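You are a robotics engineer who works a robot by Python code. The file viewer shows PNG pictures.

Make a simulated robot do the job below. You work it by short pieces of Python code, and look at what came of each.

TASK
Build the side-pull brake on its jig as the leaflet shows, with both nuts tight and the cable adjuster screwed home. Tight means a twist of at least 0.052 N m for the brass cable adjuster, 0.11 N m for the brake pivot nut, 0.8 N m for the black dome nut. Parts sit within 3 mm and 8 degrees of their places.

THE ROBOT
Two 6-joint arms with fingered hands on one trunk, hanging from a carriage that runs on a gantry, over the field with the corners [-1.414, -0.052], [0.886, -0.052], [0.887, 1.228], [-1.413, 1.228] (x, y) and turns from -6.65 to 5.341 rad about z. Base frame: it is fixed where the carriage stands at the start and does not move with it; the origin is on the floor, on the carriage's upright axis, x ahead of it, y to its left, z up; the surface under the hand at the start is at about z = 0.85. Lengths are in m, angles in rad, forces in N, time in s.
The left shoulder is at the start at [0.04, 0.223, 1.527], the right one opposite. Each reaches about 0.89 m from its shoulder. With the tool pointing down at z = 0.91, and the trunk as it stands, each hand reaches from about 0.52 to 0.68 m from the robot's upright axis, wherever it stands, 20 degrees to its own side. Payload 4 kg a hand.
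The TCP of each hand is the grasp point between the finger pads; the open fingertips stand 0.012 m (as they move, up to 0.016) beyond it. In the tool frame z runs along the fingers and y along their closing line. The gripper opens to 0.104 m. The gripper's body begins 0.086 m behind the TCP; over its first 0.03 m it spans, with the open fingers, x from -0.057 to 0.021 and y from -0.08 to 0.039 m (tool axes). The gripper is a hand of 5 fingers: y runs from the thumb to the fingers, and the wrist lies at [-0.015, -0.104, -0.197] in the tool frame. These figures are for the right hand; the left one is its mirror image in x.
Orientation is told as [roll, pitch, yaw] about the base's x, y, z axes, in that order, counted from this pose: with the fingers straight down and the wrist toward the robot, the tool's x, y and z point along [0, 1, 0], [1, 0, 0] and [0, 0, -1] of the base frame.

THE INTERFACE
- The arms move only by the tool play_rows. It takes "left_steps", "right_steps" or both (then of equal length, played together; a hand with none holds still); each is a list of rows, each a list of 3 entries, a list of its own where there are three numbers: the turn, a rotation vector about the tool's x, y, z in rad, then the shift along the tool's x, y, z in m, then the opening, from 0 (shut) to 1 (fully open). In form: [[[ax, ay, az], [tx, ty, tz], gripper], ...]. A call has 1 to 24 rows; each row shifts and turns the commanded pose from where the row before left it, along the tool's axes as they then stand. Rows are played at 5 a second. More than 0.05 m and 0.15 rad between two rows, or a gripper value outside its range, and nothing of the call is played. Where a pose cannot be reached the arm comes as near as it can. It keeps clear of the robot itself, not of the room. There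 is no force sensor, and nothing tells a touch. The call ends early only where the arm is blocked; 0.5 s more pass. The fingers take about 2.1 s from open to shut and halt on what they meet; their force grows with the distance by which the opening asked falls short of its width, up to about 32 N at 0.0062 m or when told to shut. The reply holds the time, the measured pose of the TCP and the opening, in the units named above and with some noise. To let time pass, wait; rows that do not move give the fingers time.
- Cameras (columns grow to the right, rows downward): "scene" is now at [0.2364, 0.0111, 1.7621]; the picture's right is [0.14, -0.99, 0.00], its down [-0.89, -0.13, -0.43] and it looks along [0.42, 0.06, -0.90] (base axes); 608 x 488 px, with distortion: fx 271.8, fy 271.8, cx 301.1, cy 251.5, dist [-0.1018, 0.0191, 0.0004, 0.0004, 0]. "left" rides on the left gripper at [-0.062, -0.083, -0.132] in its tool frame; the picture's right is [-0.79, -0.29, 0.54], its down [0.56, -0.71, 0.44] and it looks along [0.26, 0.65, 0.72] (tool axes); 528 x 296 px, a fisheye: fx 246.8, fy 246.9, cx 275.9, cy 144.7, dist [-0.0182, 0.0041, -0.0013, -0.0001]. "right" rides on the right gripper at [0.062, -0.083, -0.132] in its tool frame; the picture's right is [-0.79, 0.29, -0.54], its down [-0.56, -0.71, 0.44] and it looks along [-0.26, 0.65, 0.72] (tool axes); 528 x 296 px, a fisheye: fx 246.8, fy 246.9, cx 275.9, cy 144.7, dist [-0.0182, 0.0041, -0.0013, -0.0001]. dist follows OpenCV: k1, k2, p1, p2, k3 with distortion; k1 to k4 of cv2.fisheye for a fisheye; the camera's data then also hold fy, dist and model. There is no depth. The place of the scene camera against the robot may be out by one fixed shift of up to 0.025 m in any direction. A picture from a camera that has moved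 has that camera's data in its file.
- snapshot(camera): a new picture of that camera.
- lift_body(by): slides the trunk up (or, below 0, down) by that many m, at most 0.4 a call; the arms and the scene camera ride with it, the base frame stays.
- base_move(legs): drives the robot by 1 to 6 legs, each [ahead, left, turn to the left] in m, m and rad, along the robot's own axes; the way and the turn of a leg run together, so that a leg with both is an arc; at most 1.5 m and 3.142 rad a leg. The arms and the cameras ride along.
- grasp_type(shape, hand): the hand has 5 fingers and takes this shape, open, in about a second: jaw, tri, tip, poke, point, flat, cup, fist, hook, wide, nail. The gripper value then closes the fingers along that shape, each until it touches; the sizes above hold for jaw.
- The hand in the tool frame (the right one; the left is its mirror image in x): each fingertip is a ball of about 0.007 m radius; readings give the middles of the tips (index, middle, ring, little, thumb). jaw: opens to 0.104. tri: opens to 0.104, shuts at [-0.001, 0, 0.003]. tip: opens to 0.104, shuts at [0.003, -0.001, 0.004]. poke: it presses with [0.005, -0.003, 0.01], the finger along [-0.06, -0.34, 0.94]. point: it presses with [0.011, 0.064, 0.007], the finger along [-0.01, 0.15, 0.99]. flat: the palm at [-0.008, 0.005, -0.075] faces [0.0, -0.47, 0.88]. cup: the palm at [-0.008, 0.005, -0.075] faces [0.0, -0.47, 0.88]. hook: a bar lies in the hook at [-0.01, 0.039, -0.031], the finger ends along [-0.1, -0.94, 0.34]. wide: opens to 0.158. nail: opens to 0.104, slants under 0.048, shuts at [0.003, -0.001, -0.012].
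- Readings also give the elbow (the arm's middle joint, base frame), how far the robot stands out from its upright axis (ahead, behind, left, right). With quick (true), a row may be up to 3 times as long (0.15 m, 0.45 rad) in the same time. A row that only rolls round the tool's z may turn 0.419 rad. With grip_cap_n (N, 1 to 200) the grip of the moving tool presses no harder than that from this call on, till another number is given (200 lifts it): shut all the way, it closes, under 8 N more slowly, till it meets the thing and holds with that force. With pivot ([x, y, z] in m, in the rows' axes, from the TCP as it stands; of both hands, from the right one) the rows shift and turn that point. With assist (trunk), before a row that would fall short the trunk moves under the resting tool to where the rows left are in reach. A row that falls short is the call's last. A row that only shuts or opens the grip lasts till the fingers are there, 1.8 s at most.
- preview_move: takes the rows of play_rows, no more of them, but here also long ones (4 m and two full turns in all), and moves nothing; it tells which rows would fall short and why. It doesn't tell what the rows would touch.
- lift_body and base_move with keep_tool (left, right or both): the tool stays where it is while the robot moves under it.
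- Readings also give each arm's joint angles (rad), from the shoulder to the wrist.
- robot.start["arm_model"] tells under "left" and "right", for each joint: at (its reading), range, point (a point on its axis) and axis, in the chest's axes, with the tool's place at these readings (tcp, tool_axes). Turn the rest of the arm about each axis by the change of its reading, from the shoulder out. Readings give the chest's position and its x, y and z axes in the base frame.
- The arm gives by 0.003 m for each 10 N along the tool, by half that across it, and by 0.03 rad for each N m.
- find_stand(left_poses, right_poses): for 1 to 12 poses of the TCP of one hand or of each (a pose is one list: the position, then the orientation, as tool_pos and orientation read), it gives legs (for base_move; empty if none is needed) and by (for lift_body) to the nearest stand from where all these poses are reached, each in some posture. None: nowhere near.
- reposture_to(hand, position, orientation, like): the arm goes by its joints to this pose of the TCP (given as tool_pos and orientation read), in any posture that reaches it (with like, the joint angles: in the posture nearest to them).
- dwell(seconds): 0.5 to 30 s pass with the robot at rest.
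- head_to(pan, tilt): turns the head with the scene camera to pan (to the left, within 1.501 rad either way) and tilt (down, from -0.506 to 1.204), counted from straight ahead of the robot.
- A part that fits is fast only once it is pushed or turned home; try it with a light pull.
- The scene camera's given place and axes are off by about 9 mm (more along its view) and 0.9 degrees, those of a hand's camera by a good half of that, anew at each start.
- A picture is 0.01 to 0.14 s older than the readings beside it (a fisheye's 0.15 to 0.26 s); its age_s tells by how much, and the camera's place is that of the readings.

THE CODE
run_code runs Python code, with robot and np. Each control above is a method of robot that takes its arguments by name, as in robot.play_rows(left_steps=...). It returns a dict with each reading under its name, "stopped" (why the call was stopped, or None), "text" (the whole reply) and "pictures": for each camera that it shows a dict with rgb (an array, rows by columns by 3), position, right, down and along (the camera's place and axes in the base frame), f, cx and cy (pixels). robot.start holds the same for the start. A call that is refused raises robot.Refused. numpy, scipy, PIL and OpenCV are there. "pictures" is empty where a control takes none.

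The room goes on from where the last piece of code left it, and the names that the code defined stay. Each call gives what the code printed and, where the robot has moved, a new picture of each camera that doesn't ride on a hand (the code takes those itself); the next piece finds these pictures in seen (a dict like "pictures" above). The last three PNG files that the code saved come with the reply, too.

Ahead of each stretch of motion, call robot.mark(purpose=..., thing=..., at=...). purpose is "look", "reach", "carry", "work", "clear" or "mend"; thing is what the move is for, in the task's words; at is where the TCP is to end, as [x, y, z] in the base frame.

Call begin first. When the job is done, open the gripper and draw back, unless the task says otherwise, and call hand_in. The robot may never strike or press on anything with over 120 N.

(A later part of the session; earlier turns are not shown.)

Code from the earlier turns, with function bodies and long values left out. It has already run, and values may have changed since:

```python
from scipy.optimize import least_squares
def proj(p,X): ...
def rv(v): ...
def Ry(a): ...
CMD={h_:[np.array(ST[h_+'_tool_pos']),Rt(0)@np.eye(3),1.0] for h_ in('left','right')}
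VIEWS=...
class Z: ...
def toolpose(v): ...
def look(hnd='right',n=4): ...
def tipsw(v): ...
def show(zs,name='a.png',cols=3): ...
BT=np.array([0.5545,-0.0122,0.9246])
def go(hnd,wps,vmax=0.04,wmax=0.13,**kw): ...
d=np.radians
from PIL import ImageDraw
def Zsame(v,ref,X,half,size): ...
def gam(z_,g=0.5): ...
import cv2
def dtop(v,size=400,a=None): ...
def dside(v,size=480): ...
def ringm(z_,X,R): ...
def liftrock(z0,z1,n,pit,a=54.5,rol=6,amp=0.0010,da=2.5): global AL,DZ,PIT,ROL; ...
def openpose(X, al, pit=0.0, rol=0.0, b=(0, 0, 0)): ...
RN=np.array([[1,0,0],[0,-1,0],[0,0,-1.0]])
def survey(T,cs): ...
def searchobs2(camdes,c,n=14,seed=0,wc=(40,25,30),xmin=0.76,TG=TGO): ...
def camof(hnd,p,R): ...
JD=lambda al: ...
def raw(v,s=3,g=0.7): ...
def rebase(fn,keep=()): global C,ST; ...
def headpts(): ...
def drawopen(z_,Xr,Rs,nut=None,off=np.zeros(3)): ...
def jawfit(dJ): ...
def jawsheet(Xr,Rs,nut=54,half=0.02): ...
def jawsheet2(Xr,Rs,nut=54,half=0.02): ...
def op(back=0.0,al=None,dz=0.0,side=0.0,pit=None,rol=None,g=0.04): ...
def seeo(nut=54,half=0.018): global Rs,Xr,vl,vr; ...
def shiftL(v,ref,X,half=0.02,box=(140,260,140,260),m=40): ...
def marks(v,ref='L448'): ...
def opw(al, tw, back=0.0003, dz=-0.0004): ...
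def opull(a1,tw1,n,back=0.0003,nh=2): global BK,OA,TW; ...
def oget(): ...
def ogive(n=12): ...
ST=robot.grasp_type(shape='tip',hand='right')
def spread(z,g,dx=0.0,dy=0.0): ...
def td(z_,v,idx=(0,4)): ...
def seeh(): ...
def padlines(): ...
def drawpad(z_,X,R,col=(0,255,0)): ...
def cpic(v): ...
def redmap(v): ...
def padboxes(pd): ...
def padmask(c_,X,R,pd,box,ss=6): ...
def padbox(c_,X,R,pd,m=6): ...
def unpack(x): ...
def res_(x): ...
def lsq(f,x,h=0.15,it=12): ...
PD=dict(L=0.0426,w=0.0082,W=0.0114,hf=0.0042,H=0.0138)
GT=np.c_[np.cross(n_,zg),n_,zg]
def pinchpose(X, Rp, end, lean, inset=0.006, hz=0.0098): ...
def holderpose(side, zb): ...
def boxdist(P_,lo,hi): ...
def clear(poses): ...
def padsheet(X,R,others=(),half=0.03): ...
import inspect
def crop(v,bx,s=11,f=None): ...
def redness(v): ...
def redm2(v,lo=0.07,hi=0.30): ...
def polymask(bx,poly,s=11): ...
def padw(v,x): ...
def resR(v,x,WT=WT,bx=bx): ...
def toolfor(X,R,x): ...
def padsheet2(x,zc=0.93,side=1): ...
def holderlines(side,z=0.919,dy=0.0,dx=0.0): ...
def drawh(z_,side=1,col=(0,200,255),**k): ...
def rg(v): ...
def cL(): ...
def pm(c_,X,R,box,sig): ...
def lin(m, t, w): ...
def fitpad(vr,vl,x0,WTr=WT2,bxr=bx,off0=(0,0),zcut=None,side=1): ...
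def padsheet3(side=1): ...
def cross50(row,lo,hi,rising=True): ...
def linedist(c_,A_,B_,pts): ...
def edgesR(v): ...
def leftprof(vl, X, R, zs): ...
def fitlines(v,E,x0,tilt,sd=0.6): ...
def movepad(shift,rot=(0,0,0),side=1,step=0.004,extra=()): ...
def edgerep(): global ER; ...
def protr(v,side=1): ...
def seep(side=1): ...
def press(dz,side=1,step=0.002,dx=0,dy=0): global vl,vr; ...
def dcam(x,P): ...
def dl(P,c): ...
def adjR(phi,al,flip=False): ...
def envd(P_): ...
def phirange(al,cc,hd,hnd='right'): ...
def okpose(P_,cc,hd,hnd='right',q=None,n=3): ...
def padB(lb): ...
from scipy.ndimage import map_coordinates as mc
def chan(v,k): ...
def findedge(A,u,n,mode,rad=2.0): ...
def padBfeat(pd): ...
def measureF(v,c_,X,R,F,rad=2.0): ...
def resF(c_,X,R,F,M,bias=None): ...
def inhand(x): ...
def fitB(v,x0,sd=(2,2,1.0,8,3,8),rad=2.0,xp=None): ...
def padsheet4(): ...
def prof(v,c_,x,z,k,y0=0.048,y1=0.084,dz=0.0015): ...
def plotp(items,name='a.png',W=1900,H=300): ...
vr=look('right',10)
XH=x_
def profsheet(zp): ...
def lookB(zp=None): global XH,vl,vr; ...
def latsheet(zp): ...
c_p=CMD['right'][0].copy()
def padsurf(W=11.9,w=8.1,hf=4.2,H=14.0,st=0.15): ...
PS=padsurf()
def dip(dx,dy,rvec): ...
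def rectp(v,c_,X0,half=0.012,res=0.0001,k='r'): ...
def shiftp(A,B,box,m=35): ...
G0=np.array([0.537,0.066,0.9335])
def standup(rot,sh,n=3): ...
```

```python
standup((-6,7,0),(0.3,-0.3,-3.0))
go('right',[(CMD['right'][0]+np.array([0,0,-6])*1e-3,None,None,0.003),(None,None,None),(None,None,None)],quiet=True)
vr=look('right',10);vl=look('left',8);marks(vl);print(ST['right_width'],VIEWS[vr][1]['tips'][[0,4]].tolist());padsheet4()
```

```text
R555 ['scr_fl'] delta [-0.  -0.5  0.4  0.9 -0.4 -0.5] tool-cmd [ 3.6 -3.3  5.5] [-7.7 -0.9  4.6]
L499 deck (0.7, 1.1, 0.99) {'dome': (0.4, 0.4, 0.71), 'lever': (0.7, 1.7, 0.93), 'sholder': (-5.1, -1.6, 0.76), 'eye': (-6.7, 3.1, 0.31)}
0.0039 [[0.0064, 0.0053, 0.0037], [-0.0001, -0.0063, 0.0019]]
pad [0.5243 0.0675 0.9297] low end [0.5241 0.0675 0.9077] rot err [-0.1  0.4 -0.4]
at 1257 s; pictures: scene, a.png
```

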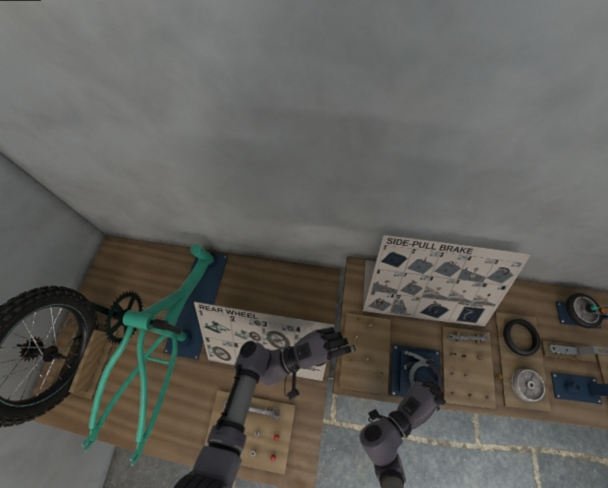

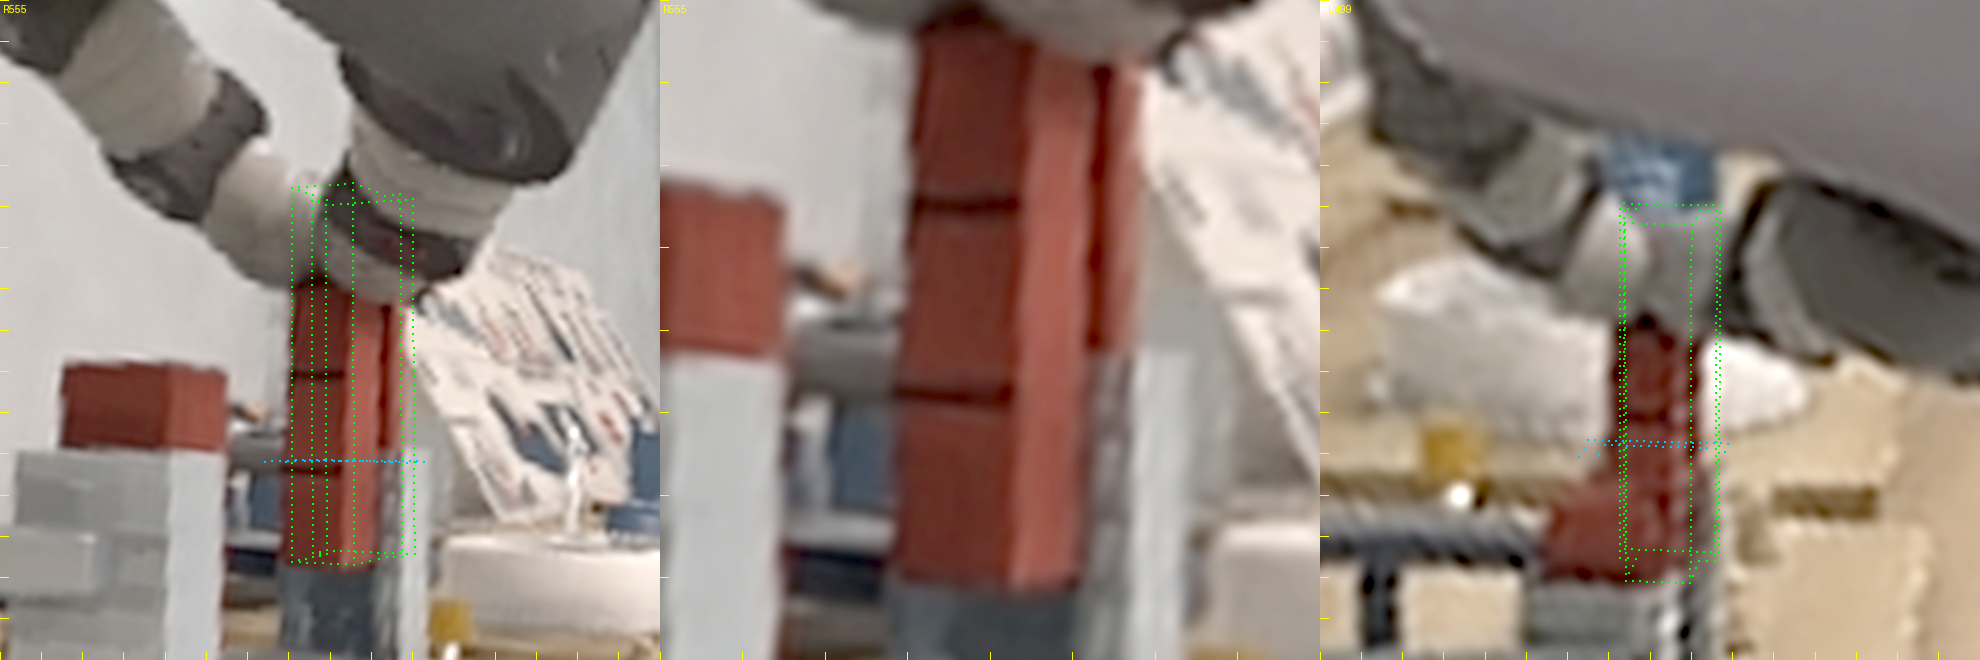

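```python
p_=CMD['right'][0].copy();R0_=CMD['right'][1].copy()
robot.mark(purpose='clear',thing='second red brake pad',at=list(p_+[0.002,0,0.006]))
go('right',[(p_+[0.001,0,0],None,0.15),(None,None,None),(None,None,None),(None,None,None)],quiet=True)
vr=look('right',8);vl=look('left',8);marks(vl);print(ST['right_width']);padsheet4()
```

```text
R556 ['scr_fl'] delta [-0.3 -0.4  0.6  0.8 -0.8 -0.1] tool-cmd [ 4.2 -3.6  4.6] [-7.8 -3.   3.4]
L500 deck (0.7, 0.9, 0.99) {'dome': (0.3, 0.2, 0.75), 'lever': (0.7, 0.9, 0.96), 'sholder': (-5.0, -2.3, 0.77), 'eye': (-5.1, 4.4, 0.35)}
0.014
pad [0.5259 0.0672 0.9287] low end [0.5258 0.0672 0.9067] rot err [-0.1  0.3 -0.5]
at 1258 s; pictures: scene, a.png
```

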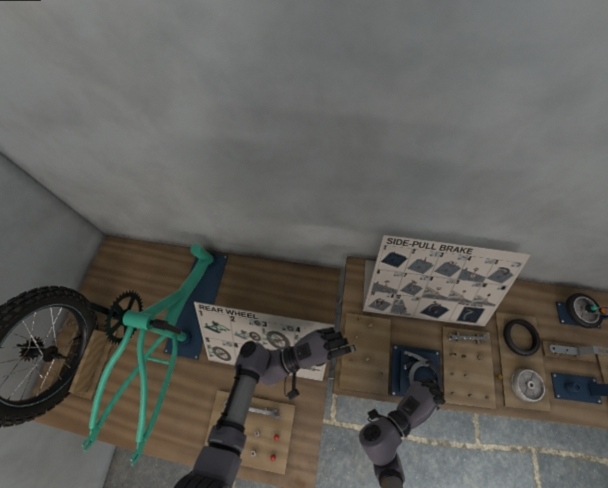

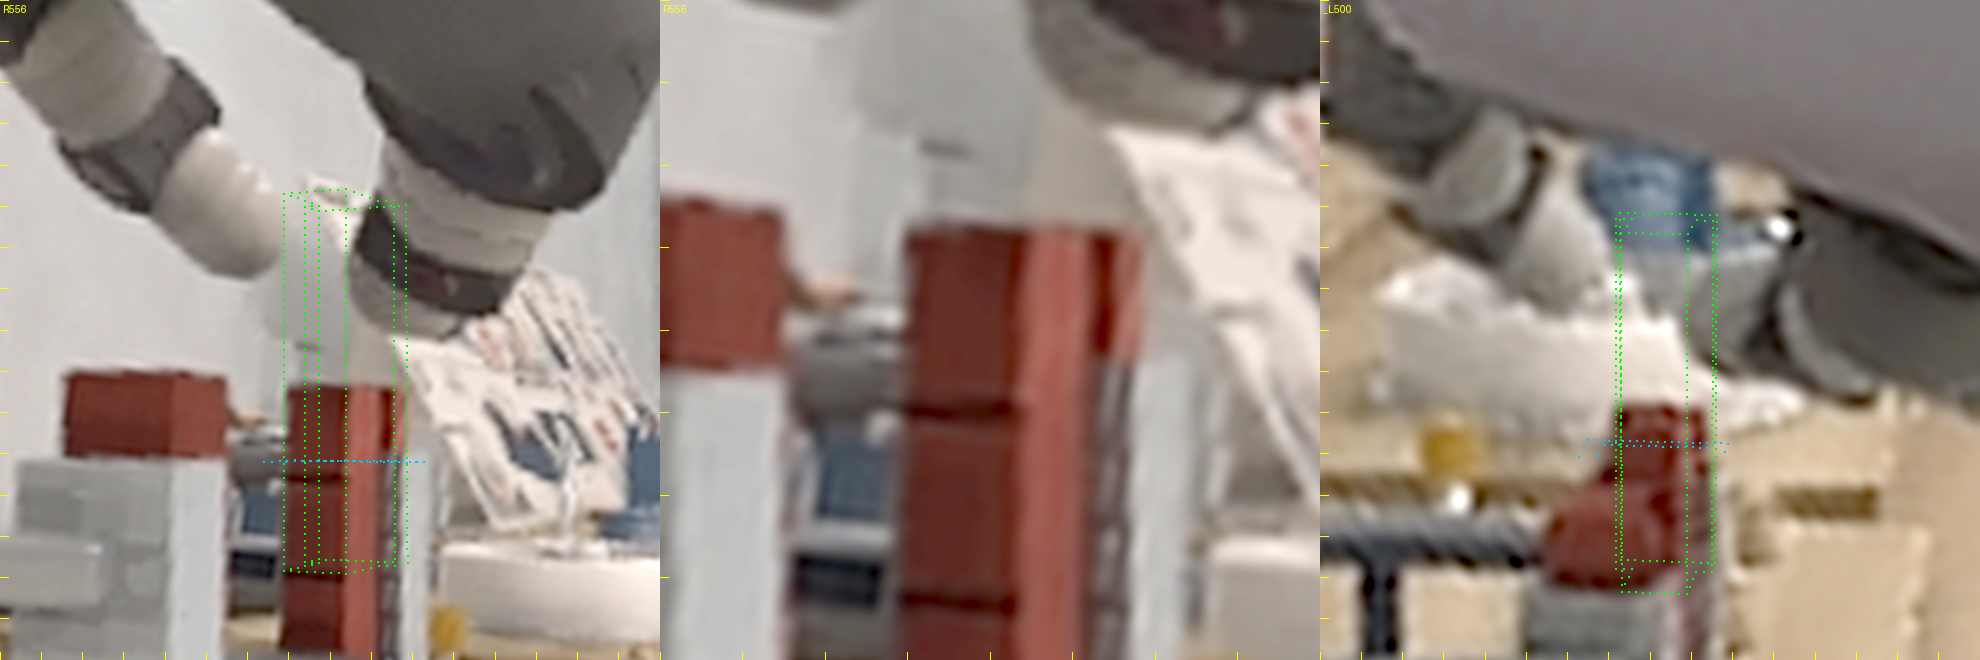

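```python
Rp_=Ry(d(38))@RN@GT.T;IB=np.array([0.0055,0.002,0.003]);B_=np.array([0.0036,-0.0035,0.0048])
pt=np.array([0.5335,0.0645,0.9445])-Rp_@IB-B_
robot.mark(purpose='work',thing='second red brake pad',at=list(pt-[0,0,0.011]))
p_=CMD['right'][0].copy()
go('right',[(pt+[0,0,0.003],Rp_,0.0),(None,None,None),(pt-[0,0,0.002],None,None,0.003),(None,None,None),(None,None,None)],quiet=True,grip_cap_n=20)
def seeq():
    c_=[BT[0]-0.022,0.066,0.925]
    show([td(gam(Z(vr,c_,0.025,'side',660),0.7),vr),td(gam(Zsame(vl,'L448',c_,0.025,660),0.7),vr),gam(Zsame(vl,'L448',[0.56,0.02,0.91],0.075,660),0.7)],cols=3)
def lookq():
    global vr,vl
    vr=look('right',6);vl=look('left',6);marks(vl);print(ST['right_width'],tipsw(vr)[[0,4]].round(4).tolist(),VIEWS[vr][1]['tips'][[0,4]].tolist(),((np.array(ST['right_tool_pos'])-CMD['right'][0])*1000).round(1));seeq()
lookq()
```

```text
R557 ['scr_fl'] delta [ 0.2 -0.7  0.2  0.7  0.1 -0.3] tool-cmd [ 2.7 -3.1  5.3] [-8.9 -3.1  3.2]
L501 deck (0.7, 0.9, 0.99) {'dome': (0.3, 0.4, 0.72), 'lever': (0.8, 0.9, 0.96), 'sholder': (-5.1, -2.3, 0.79), 'eye': (-4.8, 4.4, 0.38)}
0.0 [[0.5361, 0.0761, 0.9444], [0.5283, 0.0656, 0.9526]] [[0.0046, -0.009, -0.0012], [-0.0035, 0.0041, -0.002]] [ 1.7 -3.3  5.9]
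at 1260 s; pictures: scene, a.png
```

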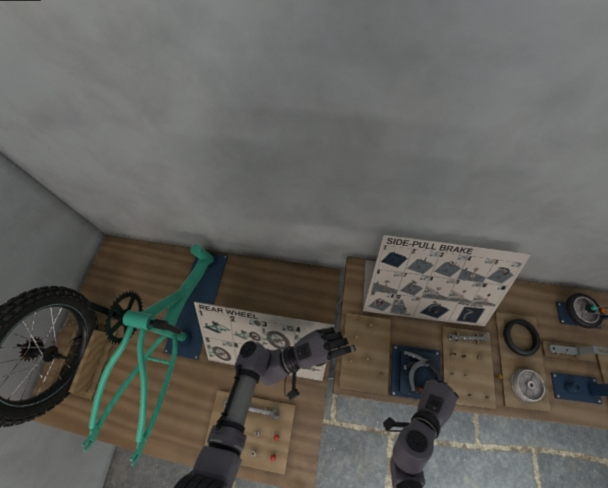

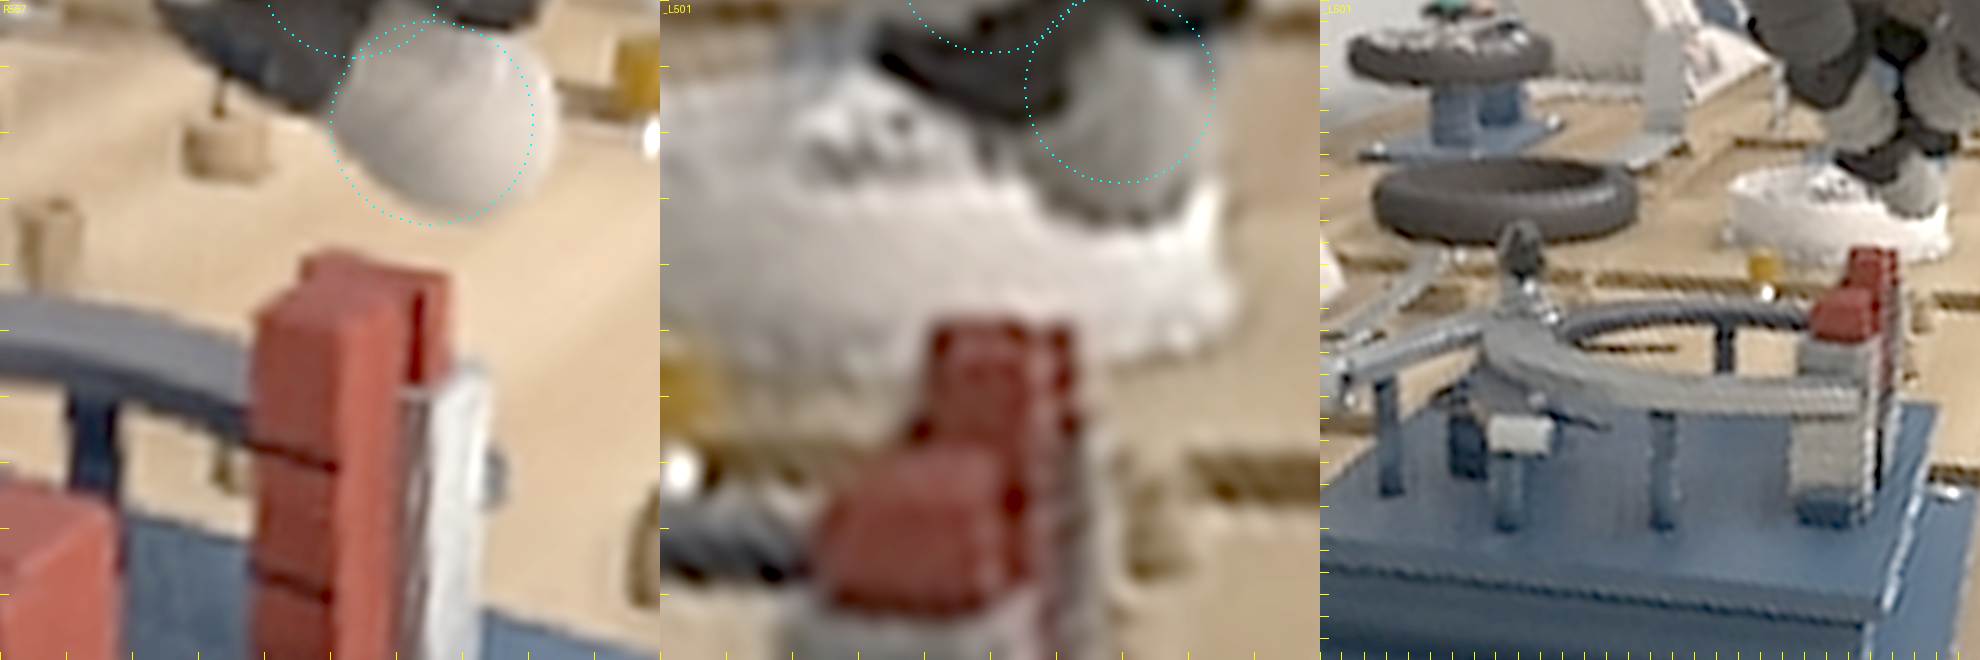

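```python
p_=CMD['right'][0]+[-0.0045,-0.0102,-0.005]
go('right',[(p_,None,None,0.006),(p_-[0,0,0.0085],None,None,0.003),(None,None,None),(None,None,None)],quiet=True);lookq()
```

```text
R558 ['scr_bl', 'scr_fl', 'scr_fr'] delta [ 0.8 -0.8  1.2  0.6 -0.8 -1.1] tool-cmd [ 2.8 -6.9 10.3] [-10.3   1.1   6.1]
L502 deck (0.6, 0.4, 0.99) {'dome': (0.1, -0.4, 0.7), 'lever': (0.8, -0.2, 0.96), 'sholder': (-4.8, -2.4, 0.81), 'eye': (-6.6, 0.9, 0.42)}
0.0 [[0.5324, 0.0636, 0.9368], [0.5234, 0.0519, 0.9452]] [[0.0042, -0.0103, -0.0025], [-0.0046, 0.0041, -0.0025]] [ 1.8 -6.3 11.7]
at 1262 s; pictures: scene, a.png
```

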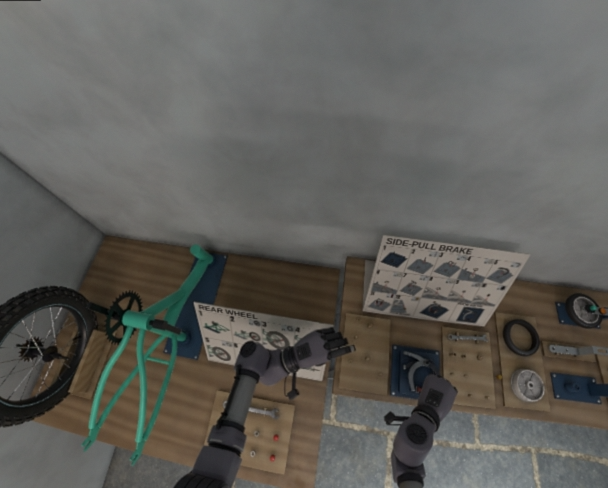

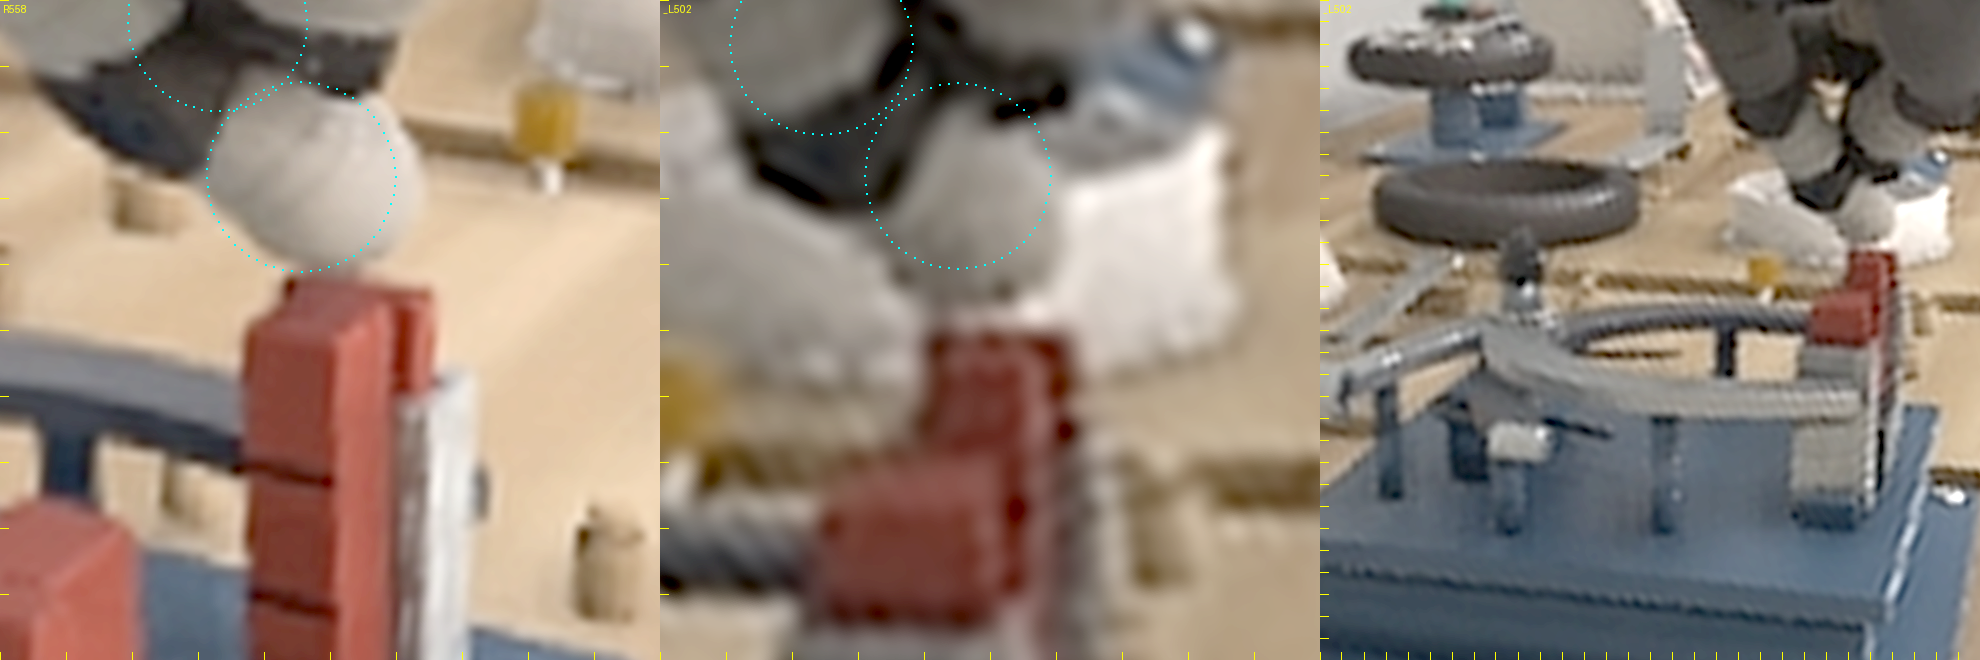

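```python
p_=CMD['right'][0]+[0.003,0.001,0.018]
robot.mark(purpose='clear',thing='second red brake pad',at=list(p_))
go('right',[(p_,None,None,0.009),(None,None,None),(None,None,None)],quiet=True)
vr=look('right',12);vl=look('left',12);marks(vl);print(protr(vl))
from scipy.ndimage import map_coordinates as mc
def vprof(v,x,y,k,z0=0.910,z1=0.934,hw=0.0006,ax=0):
    zs=np.arange(z0,z1,0.0001);A=chan(v,k);o=[]
    for t in np.linspace(-hw,hw,5):
        u_=np.array(proj(cpic(v) if v[0]=='R' else cL(),np.c_[np.full(len(zs),x+(t if ax==0 else 0)),np.full(len(zs),y+(t if ax==1 else 0)),zs]));o.append(mc(A,[u_[:,1],u_[:,0]],order=3))
    return zs*1000,np.mean(o,0)
show([gam(Z(v,c_,0.014,'side',490),0.7) for c_ in ([0.5825,0.072,0.922],[0.528,0.072,0.922]) for v in ('R541','R556','R557',vr)],cols=4)
```

```text
R559 ['scr_bl', 'scr_fl', 'scr_fr'] delta [ 0.6 -0.4  0.5  0.1 -0.5 -0.7] tool-cmd [ 4.  -3.3  4.7] [-7.6 -2.3  4.4]
L503 deck (0.5, 0.8, 0.99) {'dome': (0.0, 0.0, 0.74), 'lever': (0.6, 0.0, 0.96), 'sholder': (-5.2, -2.4, 0.8), 'eye': (-6.0, 0.8, 0.59)}
(np.float64(917.3), np.float64(928.5), np.float64(11.2))
at 1263 s; pictures: scene, a.png
```

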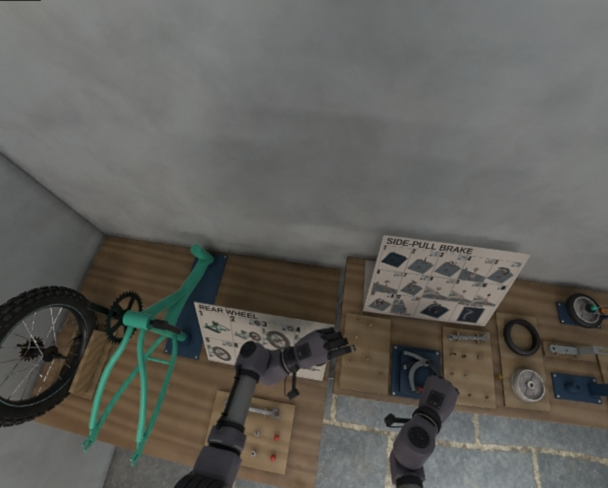

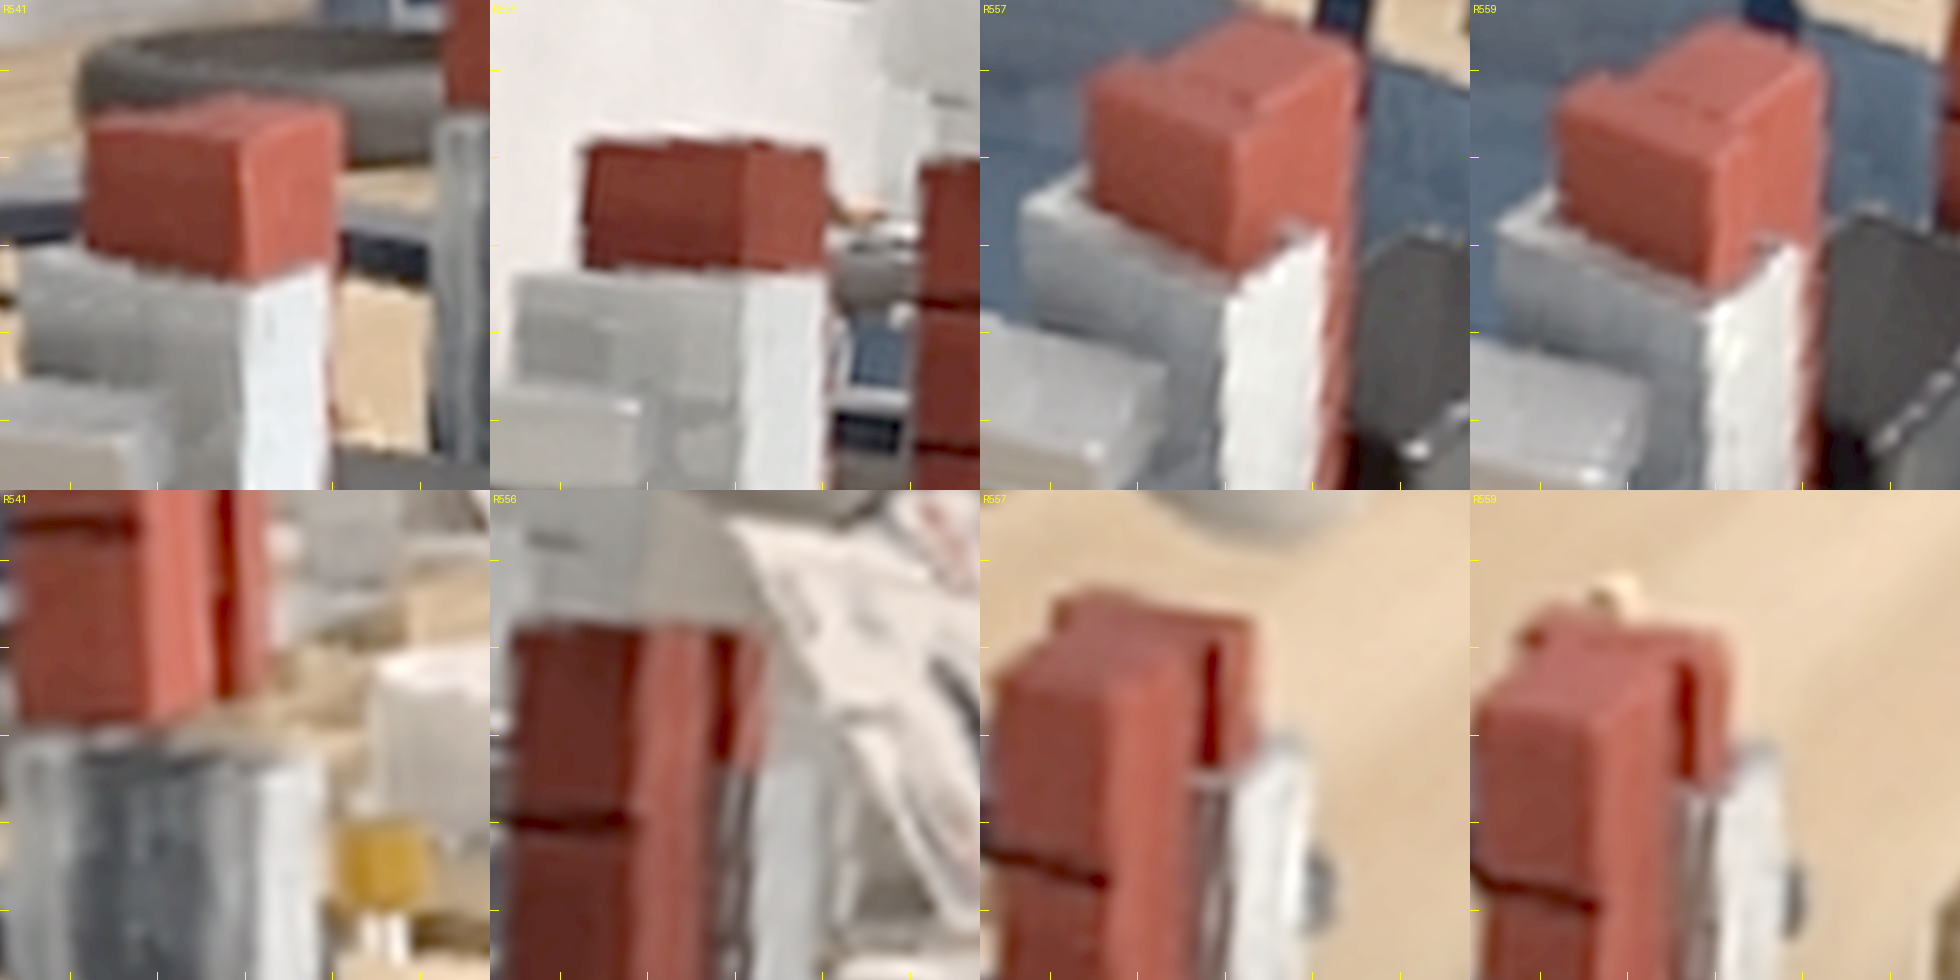

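```python
show([gam(Z(v,c_,0.03,'side',660),0.6) for v,c_ in (('R556',[0.5825,0.074,0.902]),('R556',[0.531,0.074,0.902]),('R540',[0.531,0.074,0.902]))],cols=3)
show([gam(Z(v,[0.575,0.066,0.89],0.025,'side',660),0.6) for v in ('R520','R516','R535')],'b.png',cols=3)
```

```text
at 1263 s; pictures: a.png, b.png
```

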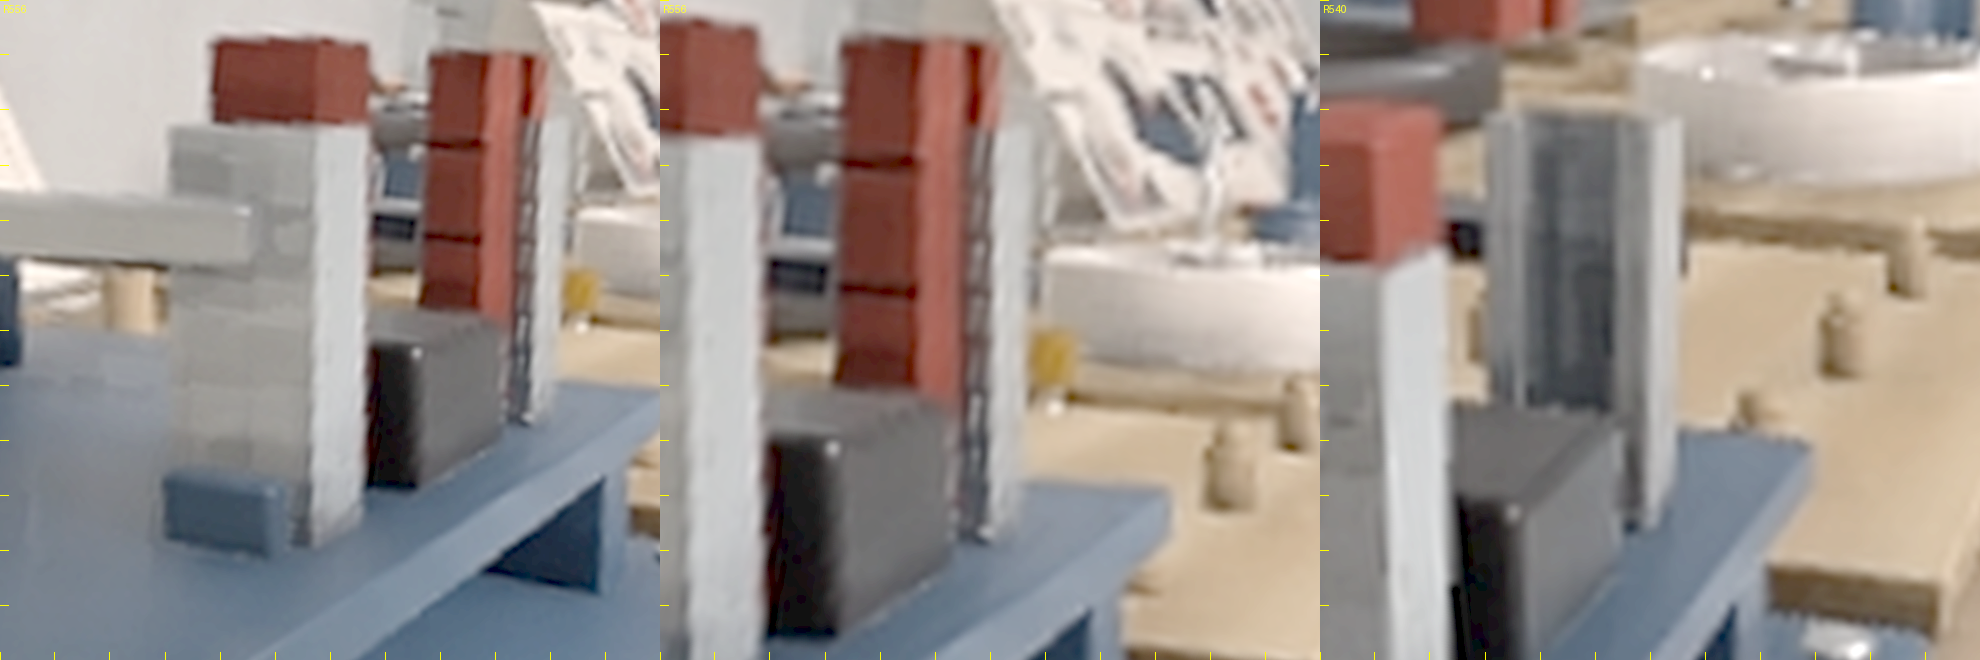

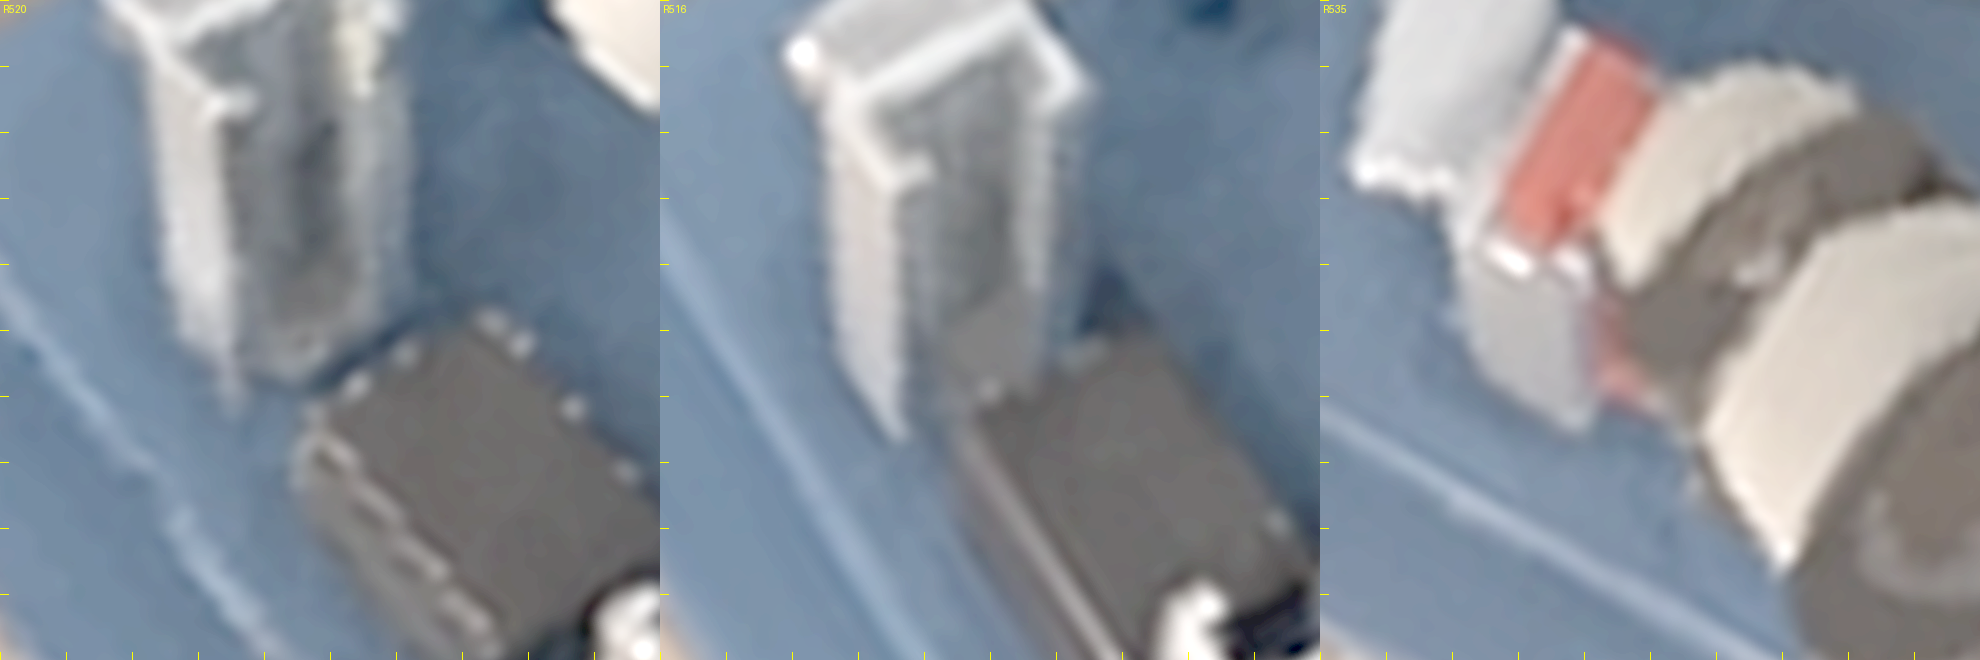

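```python
E0=np.array([0.615,-0.035,0.909])
zs=[gam(Z(v,E0,0.016,'side',490),0.7) for v in ('R556','R558','R559')]+[gam(Zsame(vl,'L448',E0,0.016,490),0.7)]+[gam(Z(v,E0,0.016,'top',490),0.7) for v in ('R516','R520','R525','R535')]
show(zs,cols=4)
for v in ('R556','R558','R559','R516','R520','R525','R535'):print(v,np.round(cpic(v)['position'],3),np.round(proj(cpic(v),E0),0))
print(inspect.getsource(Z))
```

```text
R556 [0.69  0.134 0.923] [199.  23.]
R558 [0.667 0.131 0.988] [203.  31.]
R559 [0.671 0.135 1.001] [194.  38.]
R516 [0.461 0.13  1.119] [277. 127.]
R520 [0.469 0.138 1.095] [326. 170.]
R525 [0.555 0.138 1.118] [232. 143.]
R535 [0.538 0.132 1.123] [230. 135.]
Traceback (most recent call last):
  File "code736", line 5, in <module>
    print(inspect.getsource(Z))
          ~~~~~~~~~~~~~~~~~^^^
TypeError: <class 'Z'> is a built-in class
at 1263 s; pictures: a.png
```

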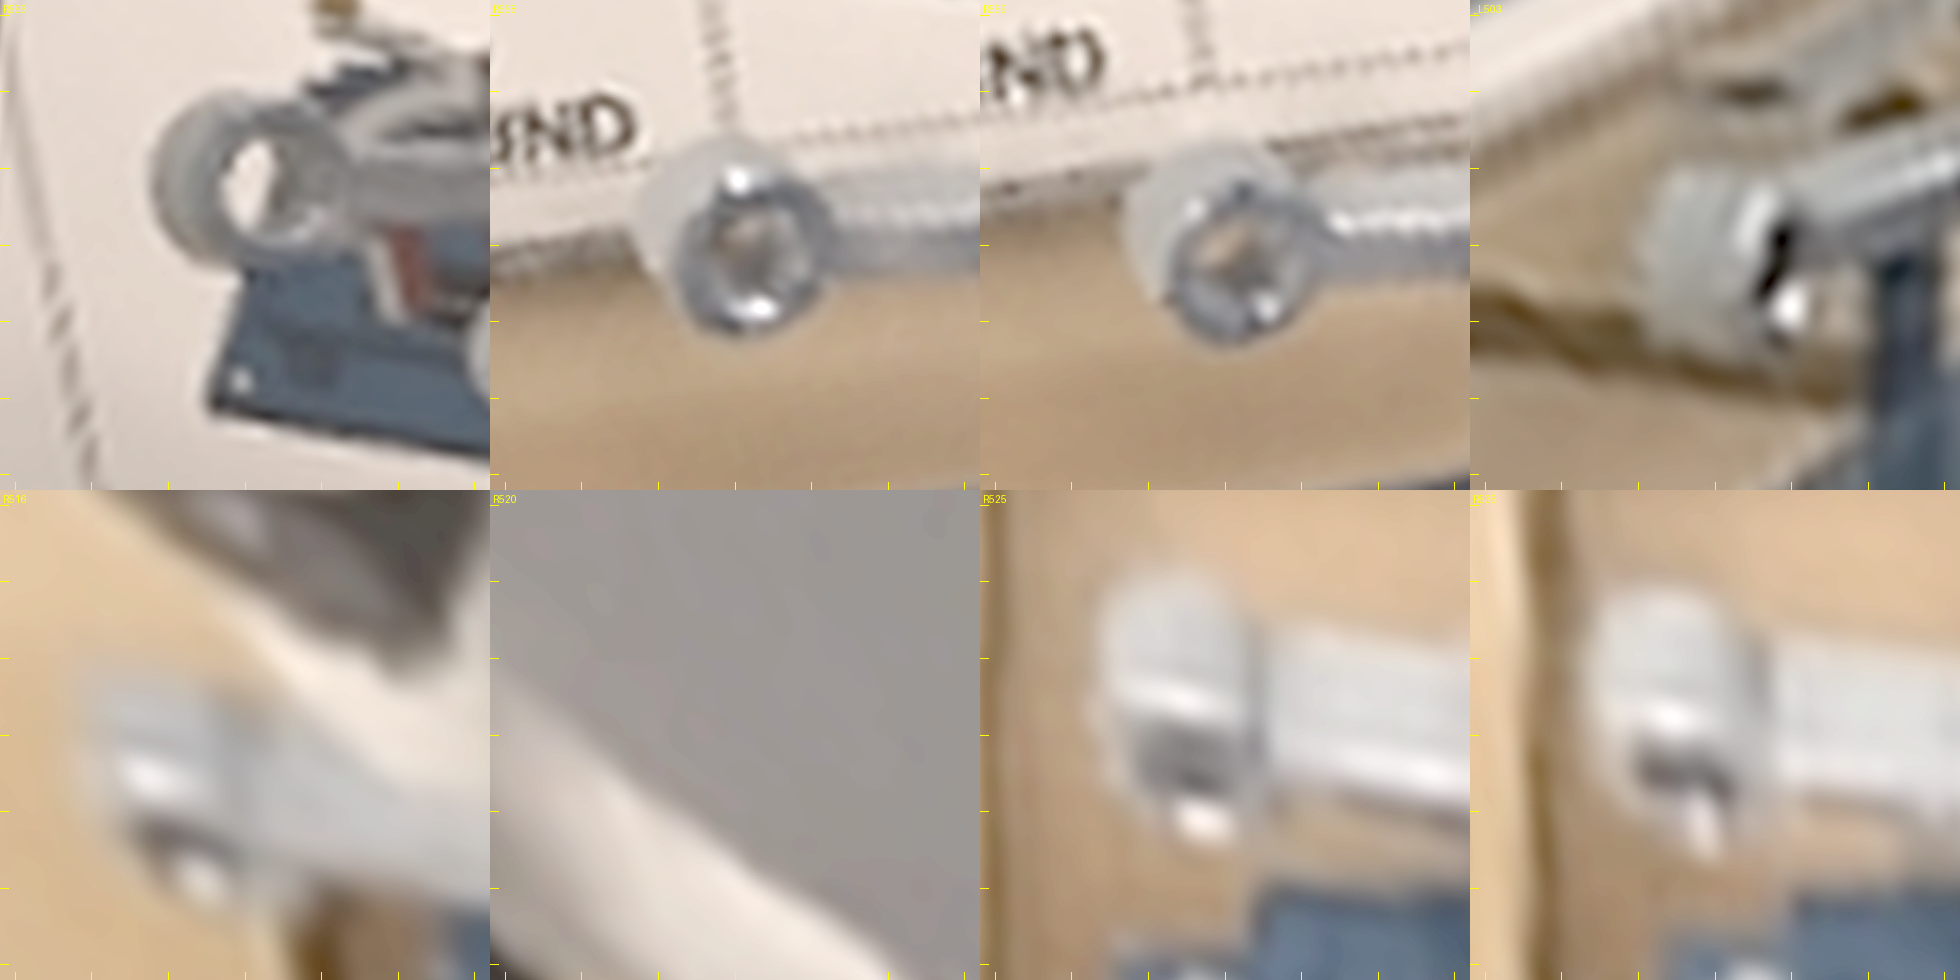

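```python
print([a for a in dir(zs[0]) if not a.startswith('__')])
def circ(c,a,r,n=40):
    a=np.array(a,float);a/=np.linalg.norm(a);e1=np.cross(a,[0.3,0.1,1]);e1/=np.linalg.norm(e1);e2=np.cross(a,e1);t=np.linspace(0,2*np.pi,n);return c+r*(np.cos(t)[:,None]*e1+np.sin(t)[:,None]*e2)
def draweye(z_,c,a=(0,1,0),col=(0,255,0),L=0.008):
    z_.d=ImageDraw.Draw(z_.im);a=np.array(a,float)
    for s_ in (-1,1):
        for r in (0.0055,0.0033):z_.line(circ(c+a*s_*L/2,a,r),col if s_>0 else (255,0,255))
    return z_
def eyesheet(c,a=(0,1,0)):
    zs=[draweye(gam(Z(v,E0,0.012,'side',490),0.7),c+o,a) for v,o in (('R556',[0,0,0.0022]),('R558',[0,0,0]),('R559',[0,0,0]))]+[draweye(gam(Zsame(vl,'L448',E0,0.012,490),0.7),c+[0,0,-0.0015],a)]+[draweye(gam(Z(v,E0,0.012,'top',490),0.7),c+o,a) for v,o in (('R525',[0,0,0]),('R527',[0,0,0]),('R535',[0,0,0.001]),('R545',[0,0,0.001]))]
    show(zs,cols=4)
eyesheet(np.array([0.6152,-0.036,0.9095]))
```

```text
['U', 'V', 'X', 'ball', 'circ', 'd', 'dot', 'half', 'im', 'line', 'name', 'p', 'pt3', 'px', 'res', 'size', 'uv']
at 1263 s; pictures: a.png
```

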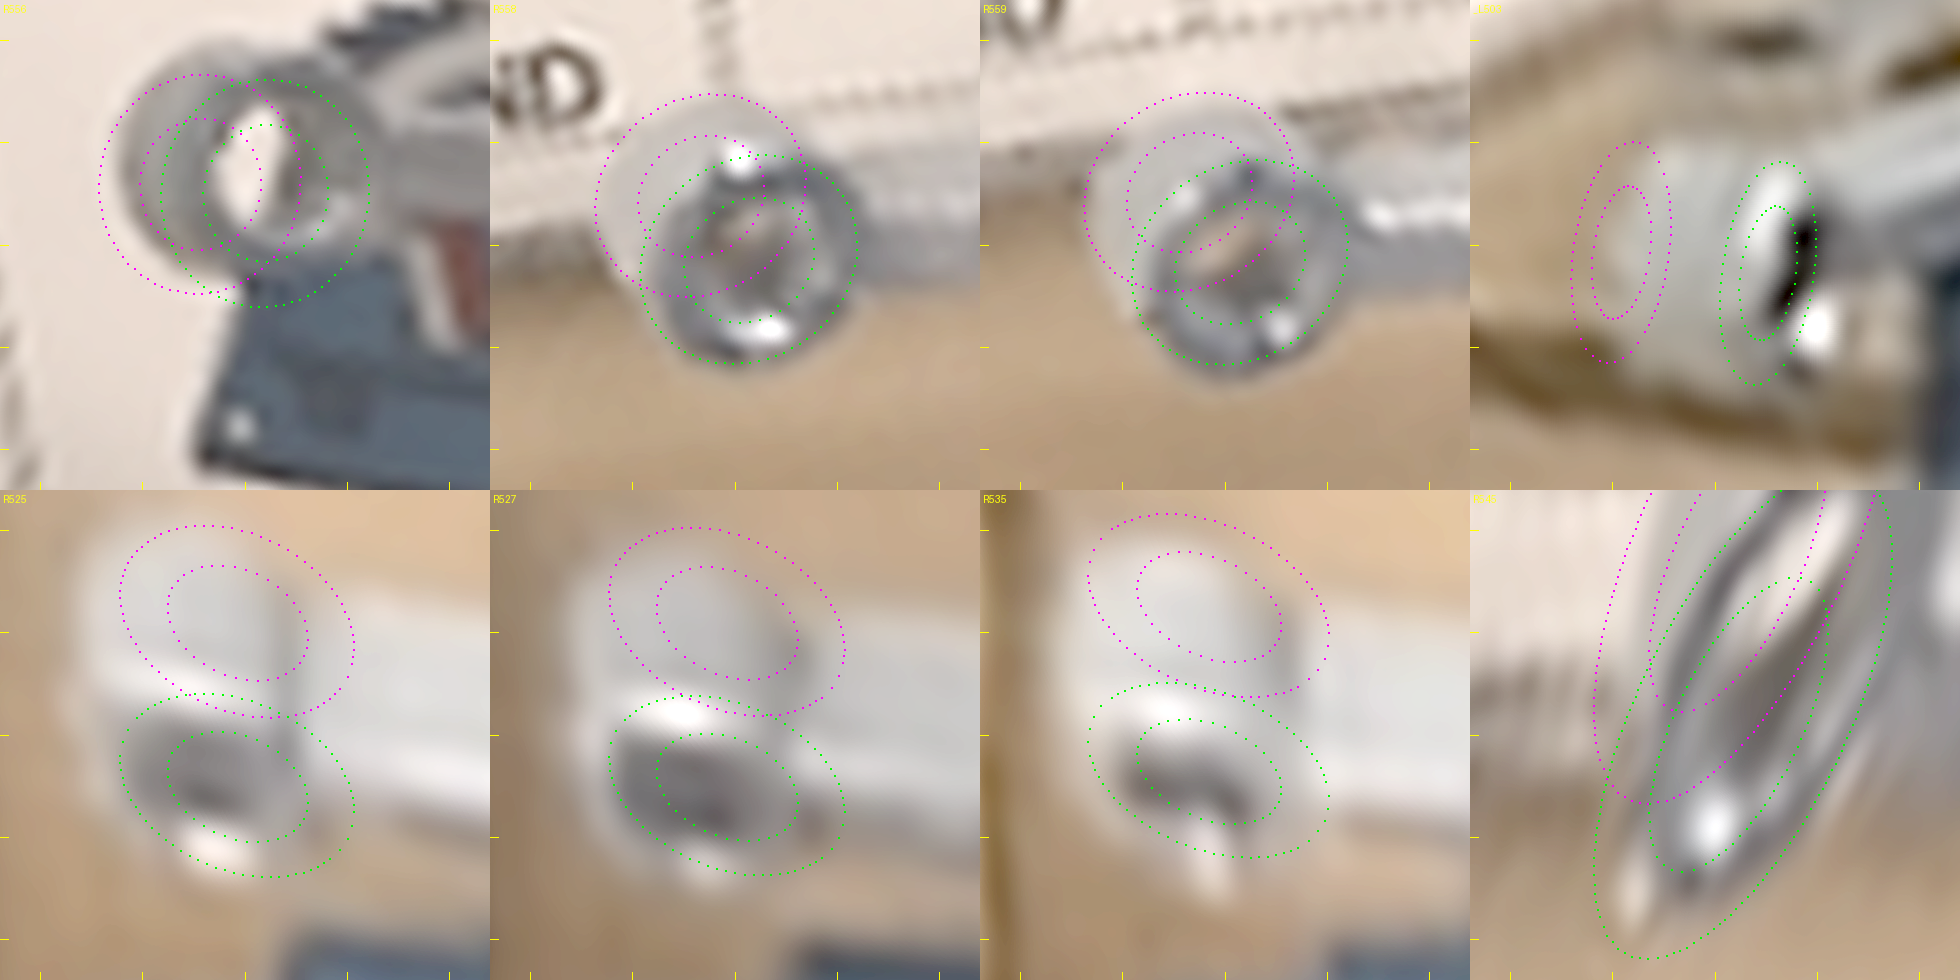

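```python
EYE=np.array([0.6162,-0.035,0.9092])
AJ=dict(R=0.0064,Lh=0.0135,r=0.003,Ls=0.012)
def drawadj(z_,c,a,col=(0,255,0)):
    # c: head centre, a: unit vector from head to shank tip
    z_.d=ImageDraw.Draw(z_.im);a=np.array(a,float)
    for t,r in ((-AJ['Lh']/2,AJ['R']),(AJ['Lh']/2,AJ['R']),(AJ['Lh']/2+AJ['Ls'],AJ['r'])):z_.line(circ(c+a*t,a,r),col)
    return z_
def gold(v):
    im=np.array(VIEWS[v][1]['rgb'],np.float32);r,g,b=im[...,0],im[...,1],im[...,2];return (g-b)/(g+b+10)
rays=[]
for v in ('R74','R114','R521','R544','R548','R552','R556','R557','R559'):
    c_=cpic(v);u=np.array(proj(c_,np.array([0.296,0,0.866])));G_=gold(v);y0,x0=int(u[1]),int(u[0]);a=G_[y0-16:y0+17,x0-16:x0+17];m=np.clip((a-0.27)/0.15,0,1);yy,xx=np.mgrid[y0-16:y0+17,x0-16:x0+17]
    uu_=np.array([(m*xx).sum(),(m*yy).sum()])/m.sum();rays.append((c_,uu_));print(v,c_['position'].round(3),u.round(1),uu_.round(1),m.sum().round())
s_=least_squares(lambda X:np.concatenate([np.array(proj(c,X))-u for c,u in rays]),[0.296,0,0.866],x_scale=1e-3,loss='soft_l1');AP=s_.x;print(AP,s_.fun.round(1))
show([drawadj(gam(Z(v,AP-[0,0,0.005],0.02,'side',490),0.7),AP,(0,0,-1)) for v in ('R74','R114','R521','R559')],cols=4)
```

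```text
R74 [ 0.268 -0.01   1.084] [110.7 232.1] [111.4 231.7] 132.0
R114 [0.304 0.119 0.969] [326.4 260.9] [326.9 260.7] 436.0
R521 [0.511 0.107 0.912] [257.  199.1] [257.6 198.3] 153.0
R544 [0.68  0.137 0.995] [240.2 221.2] [239.5 220.2] 53.0
R548 [0.683 0.132 0.977] [231.1 219.3] [230.2 218.8] 50.0
R552 [0.677 0.127 0.99 ] [245.7 221.7] [244.5 221. ] 56.0
R556 [0.69  0.134 0.923] [211.6 228.2] [210.7 228.3] 30.0
R557 [0.671 0.144 0.997] [278.  224.2] [277.7 223.6] 48.0
R559 [0.671 0.135 1.001] [275.6 229.6] [274.4 228.6] 52.0
[ 0.2961 -0.001   0.8653] [ 0.4  0.2 -0.5 -0.2 -1.3 -0.2  0.4  0.4  0.4 -0.   0.8  0.1  0.4 -0.6 -0.1 -0.   0.8  0.5]
at 1263 s; pictures: a.png
```

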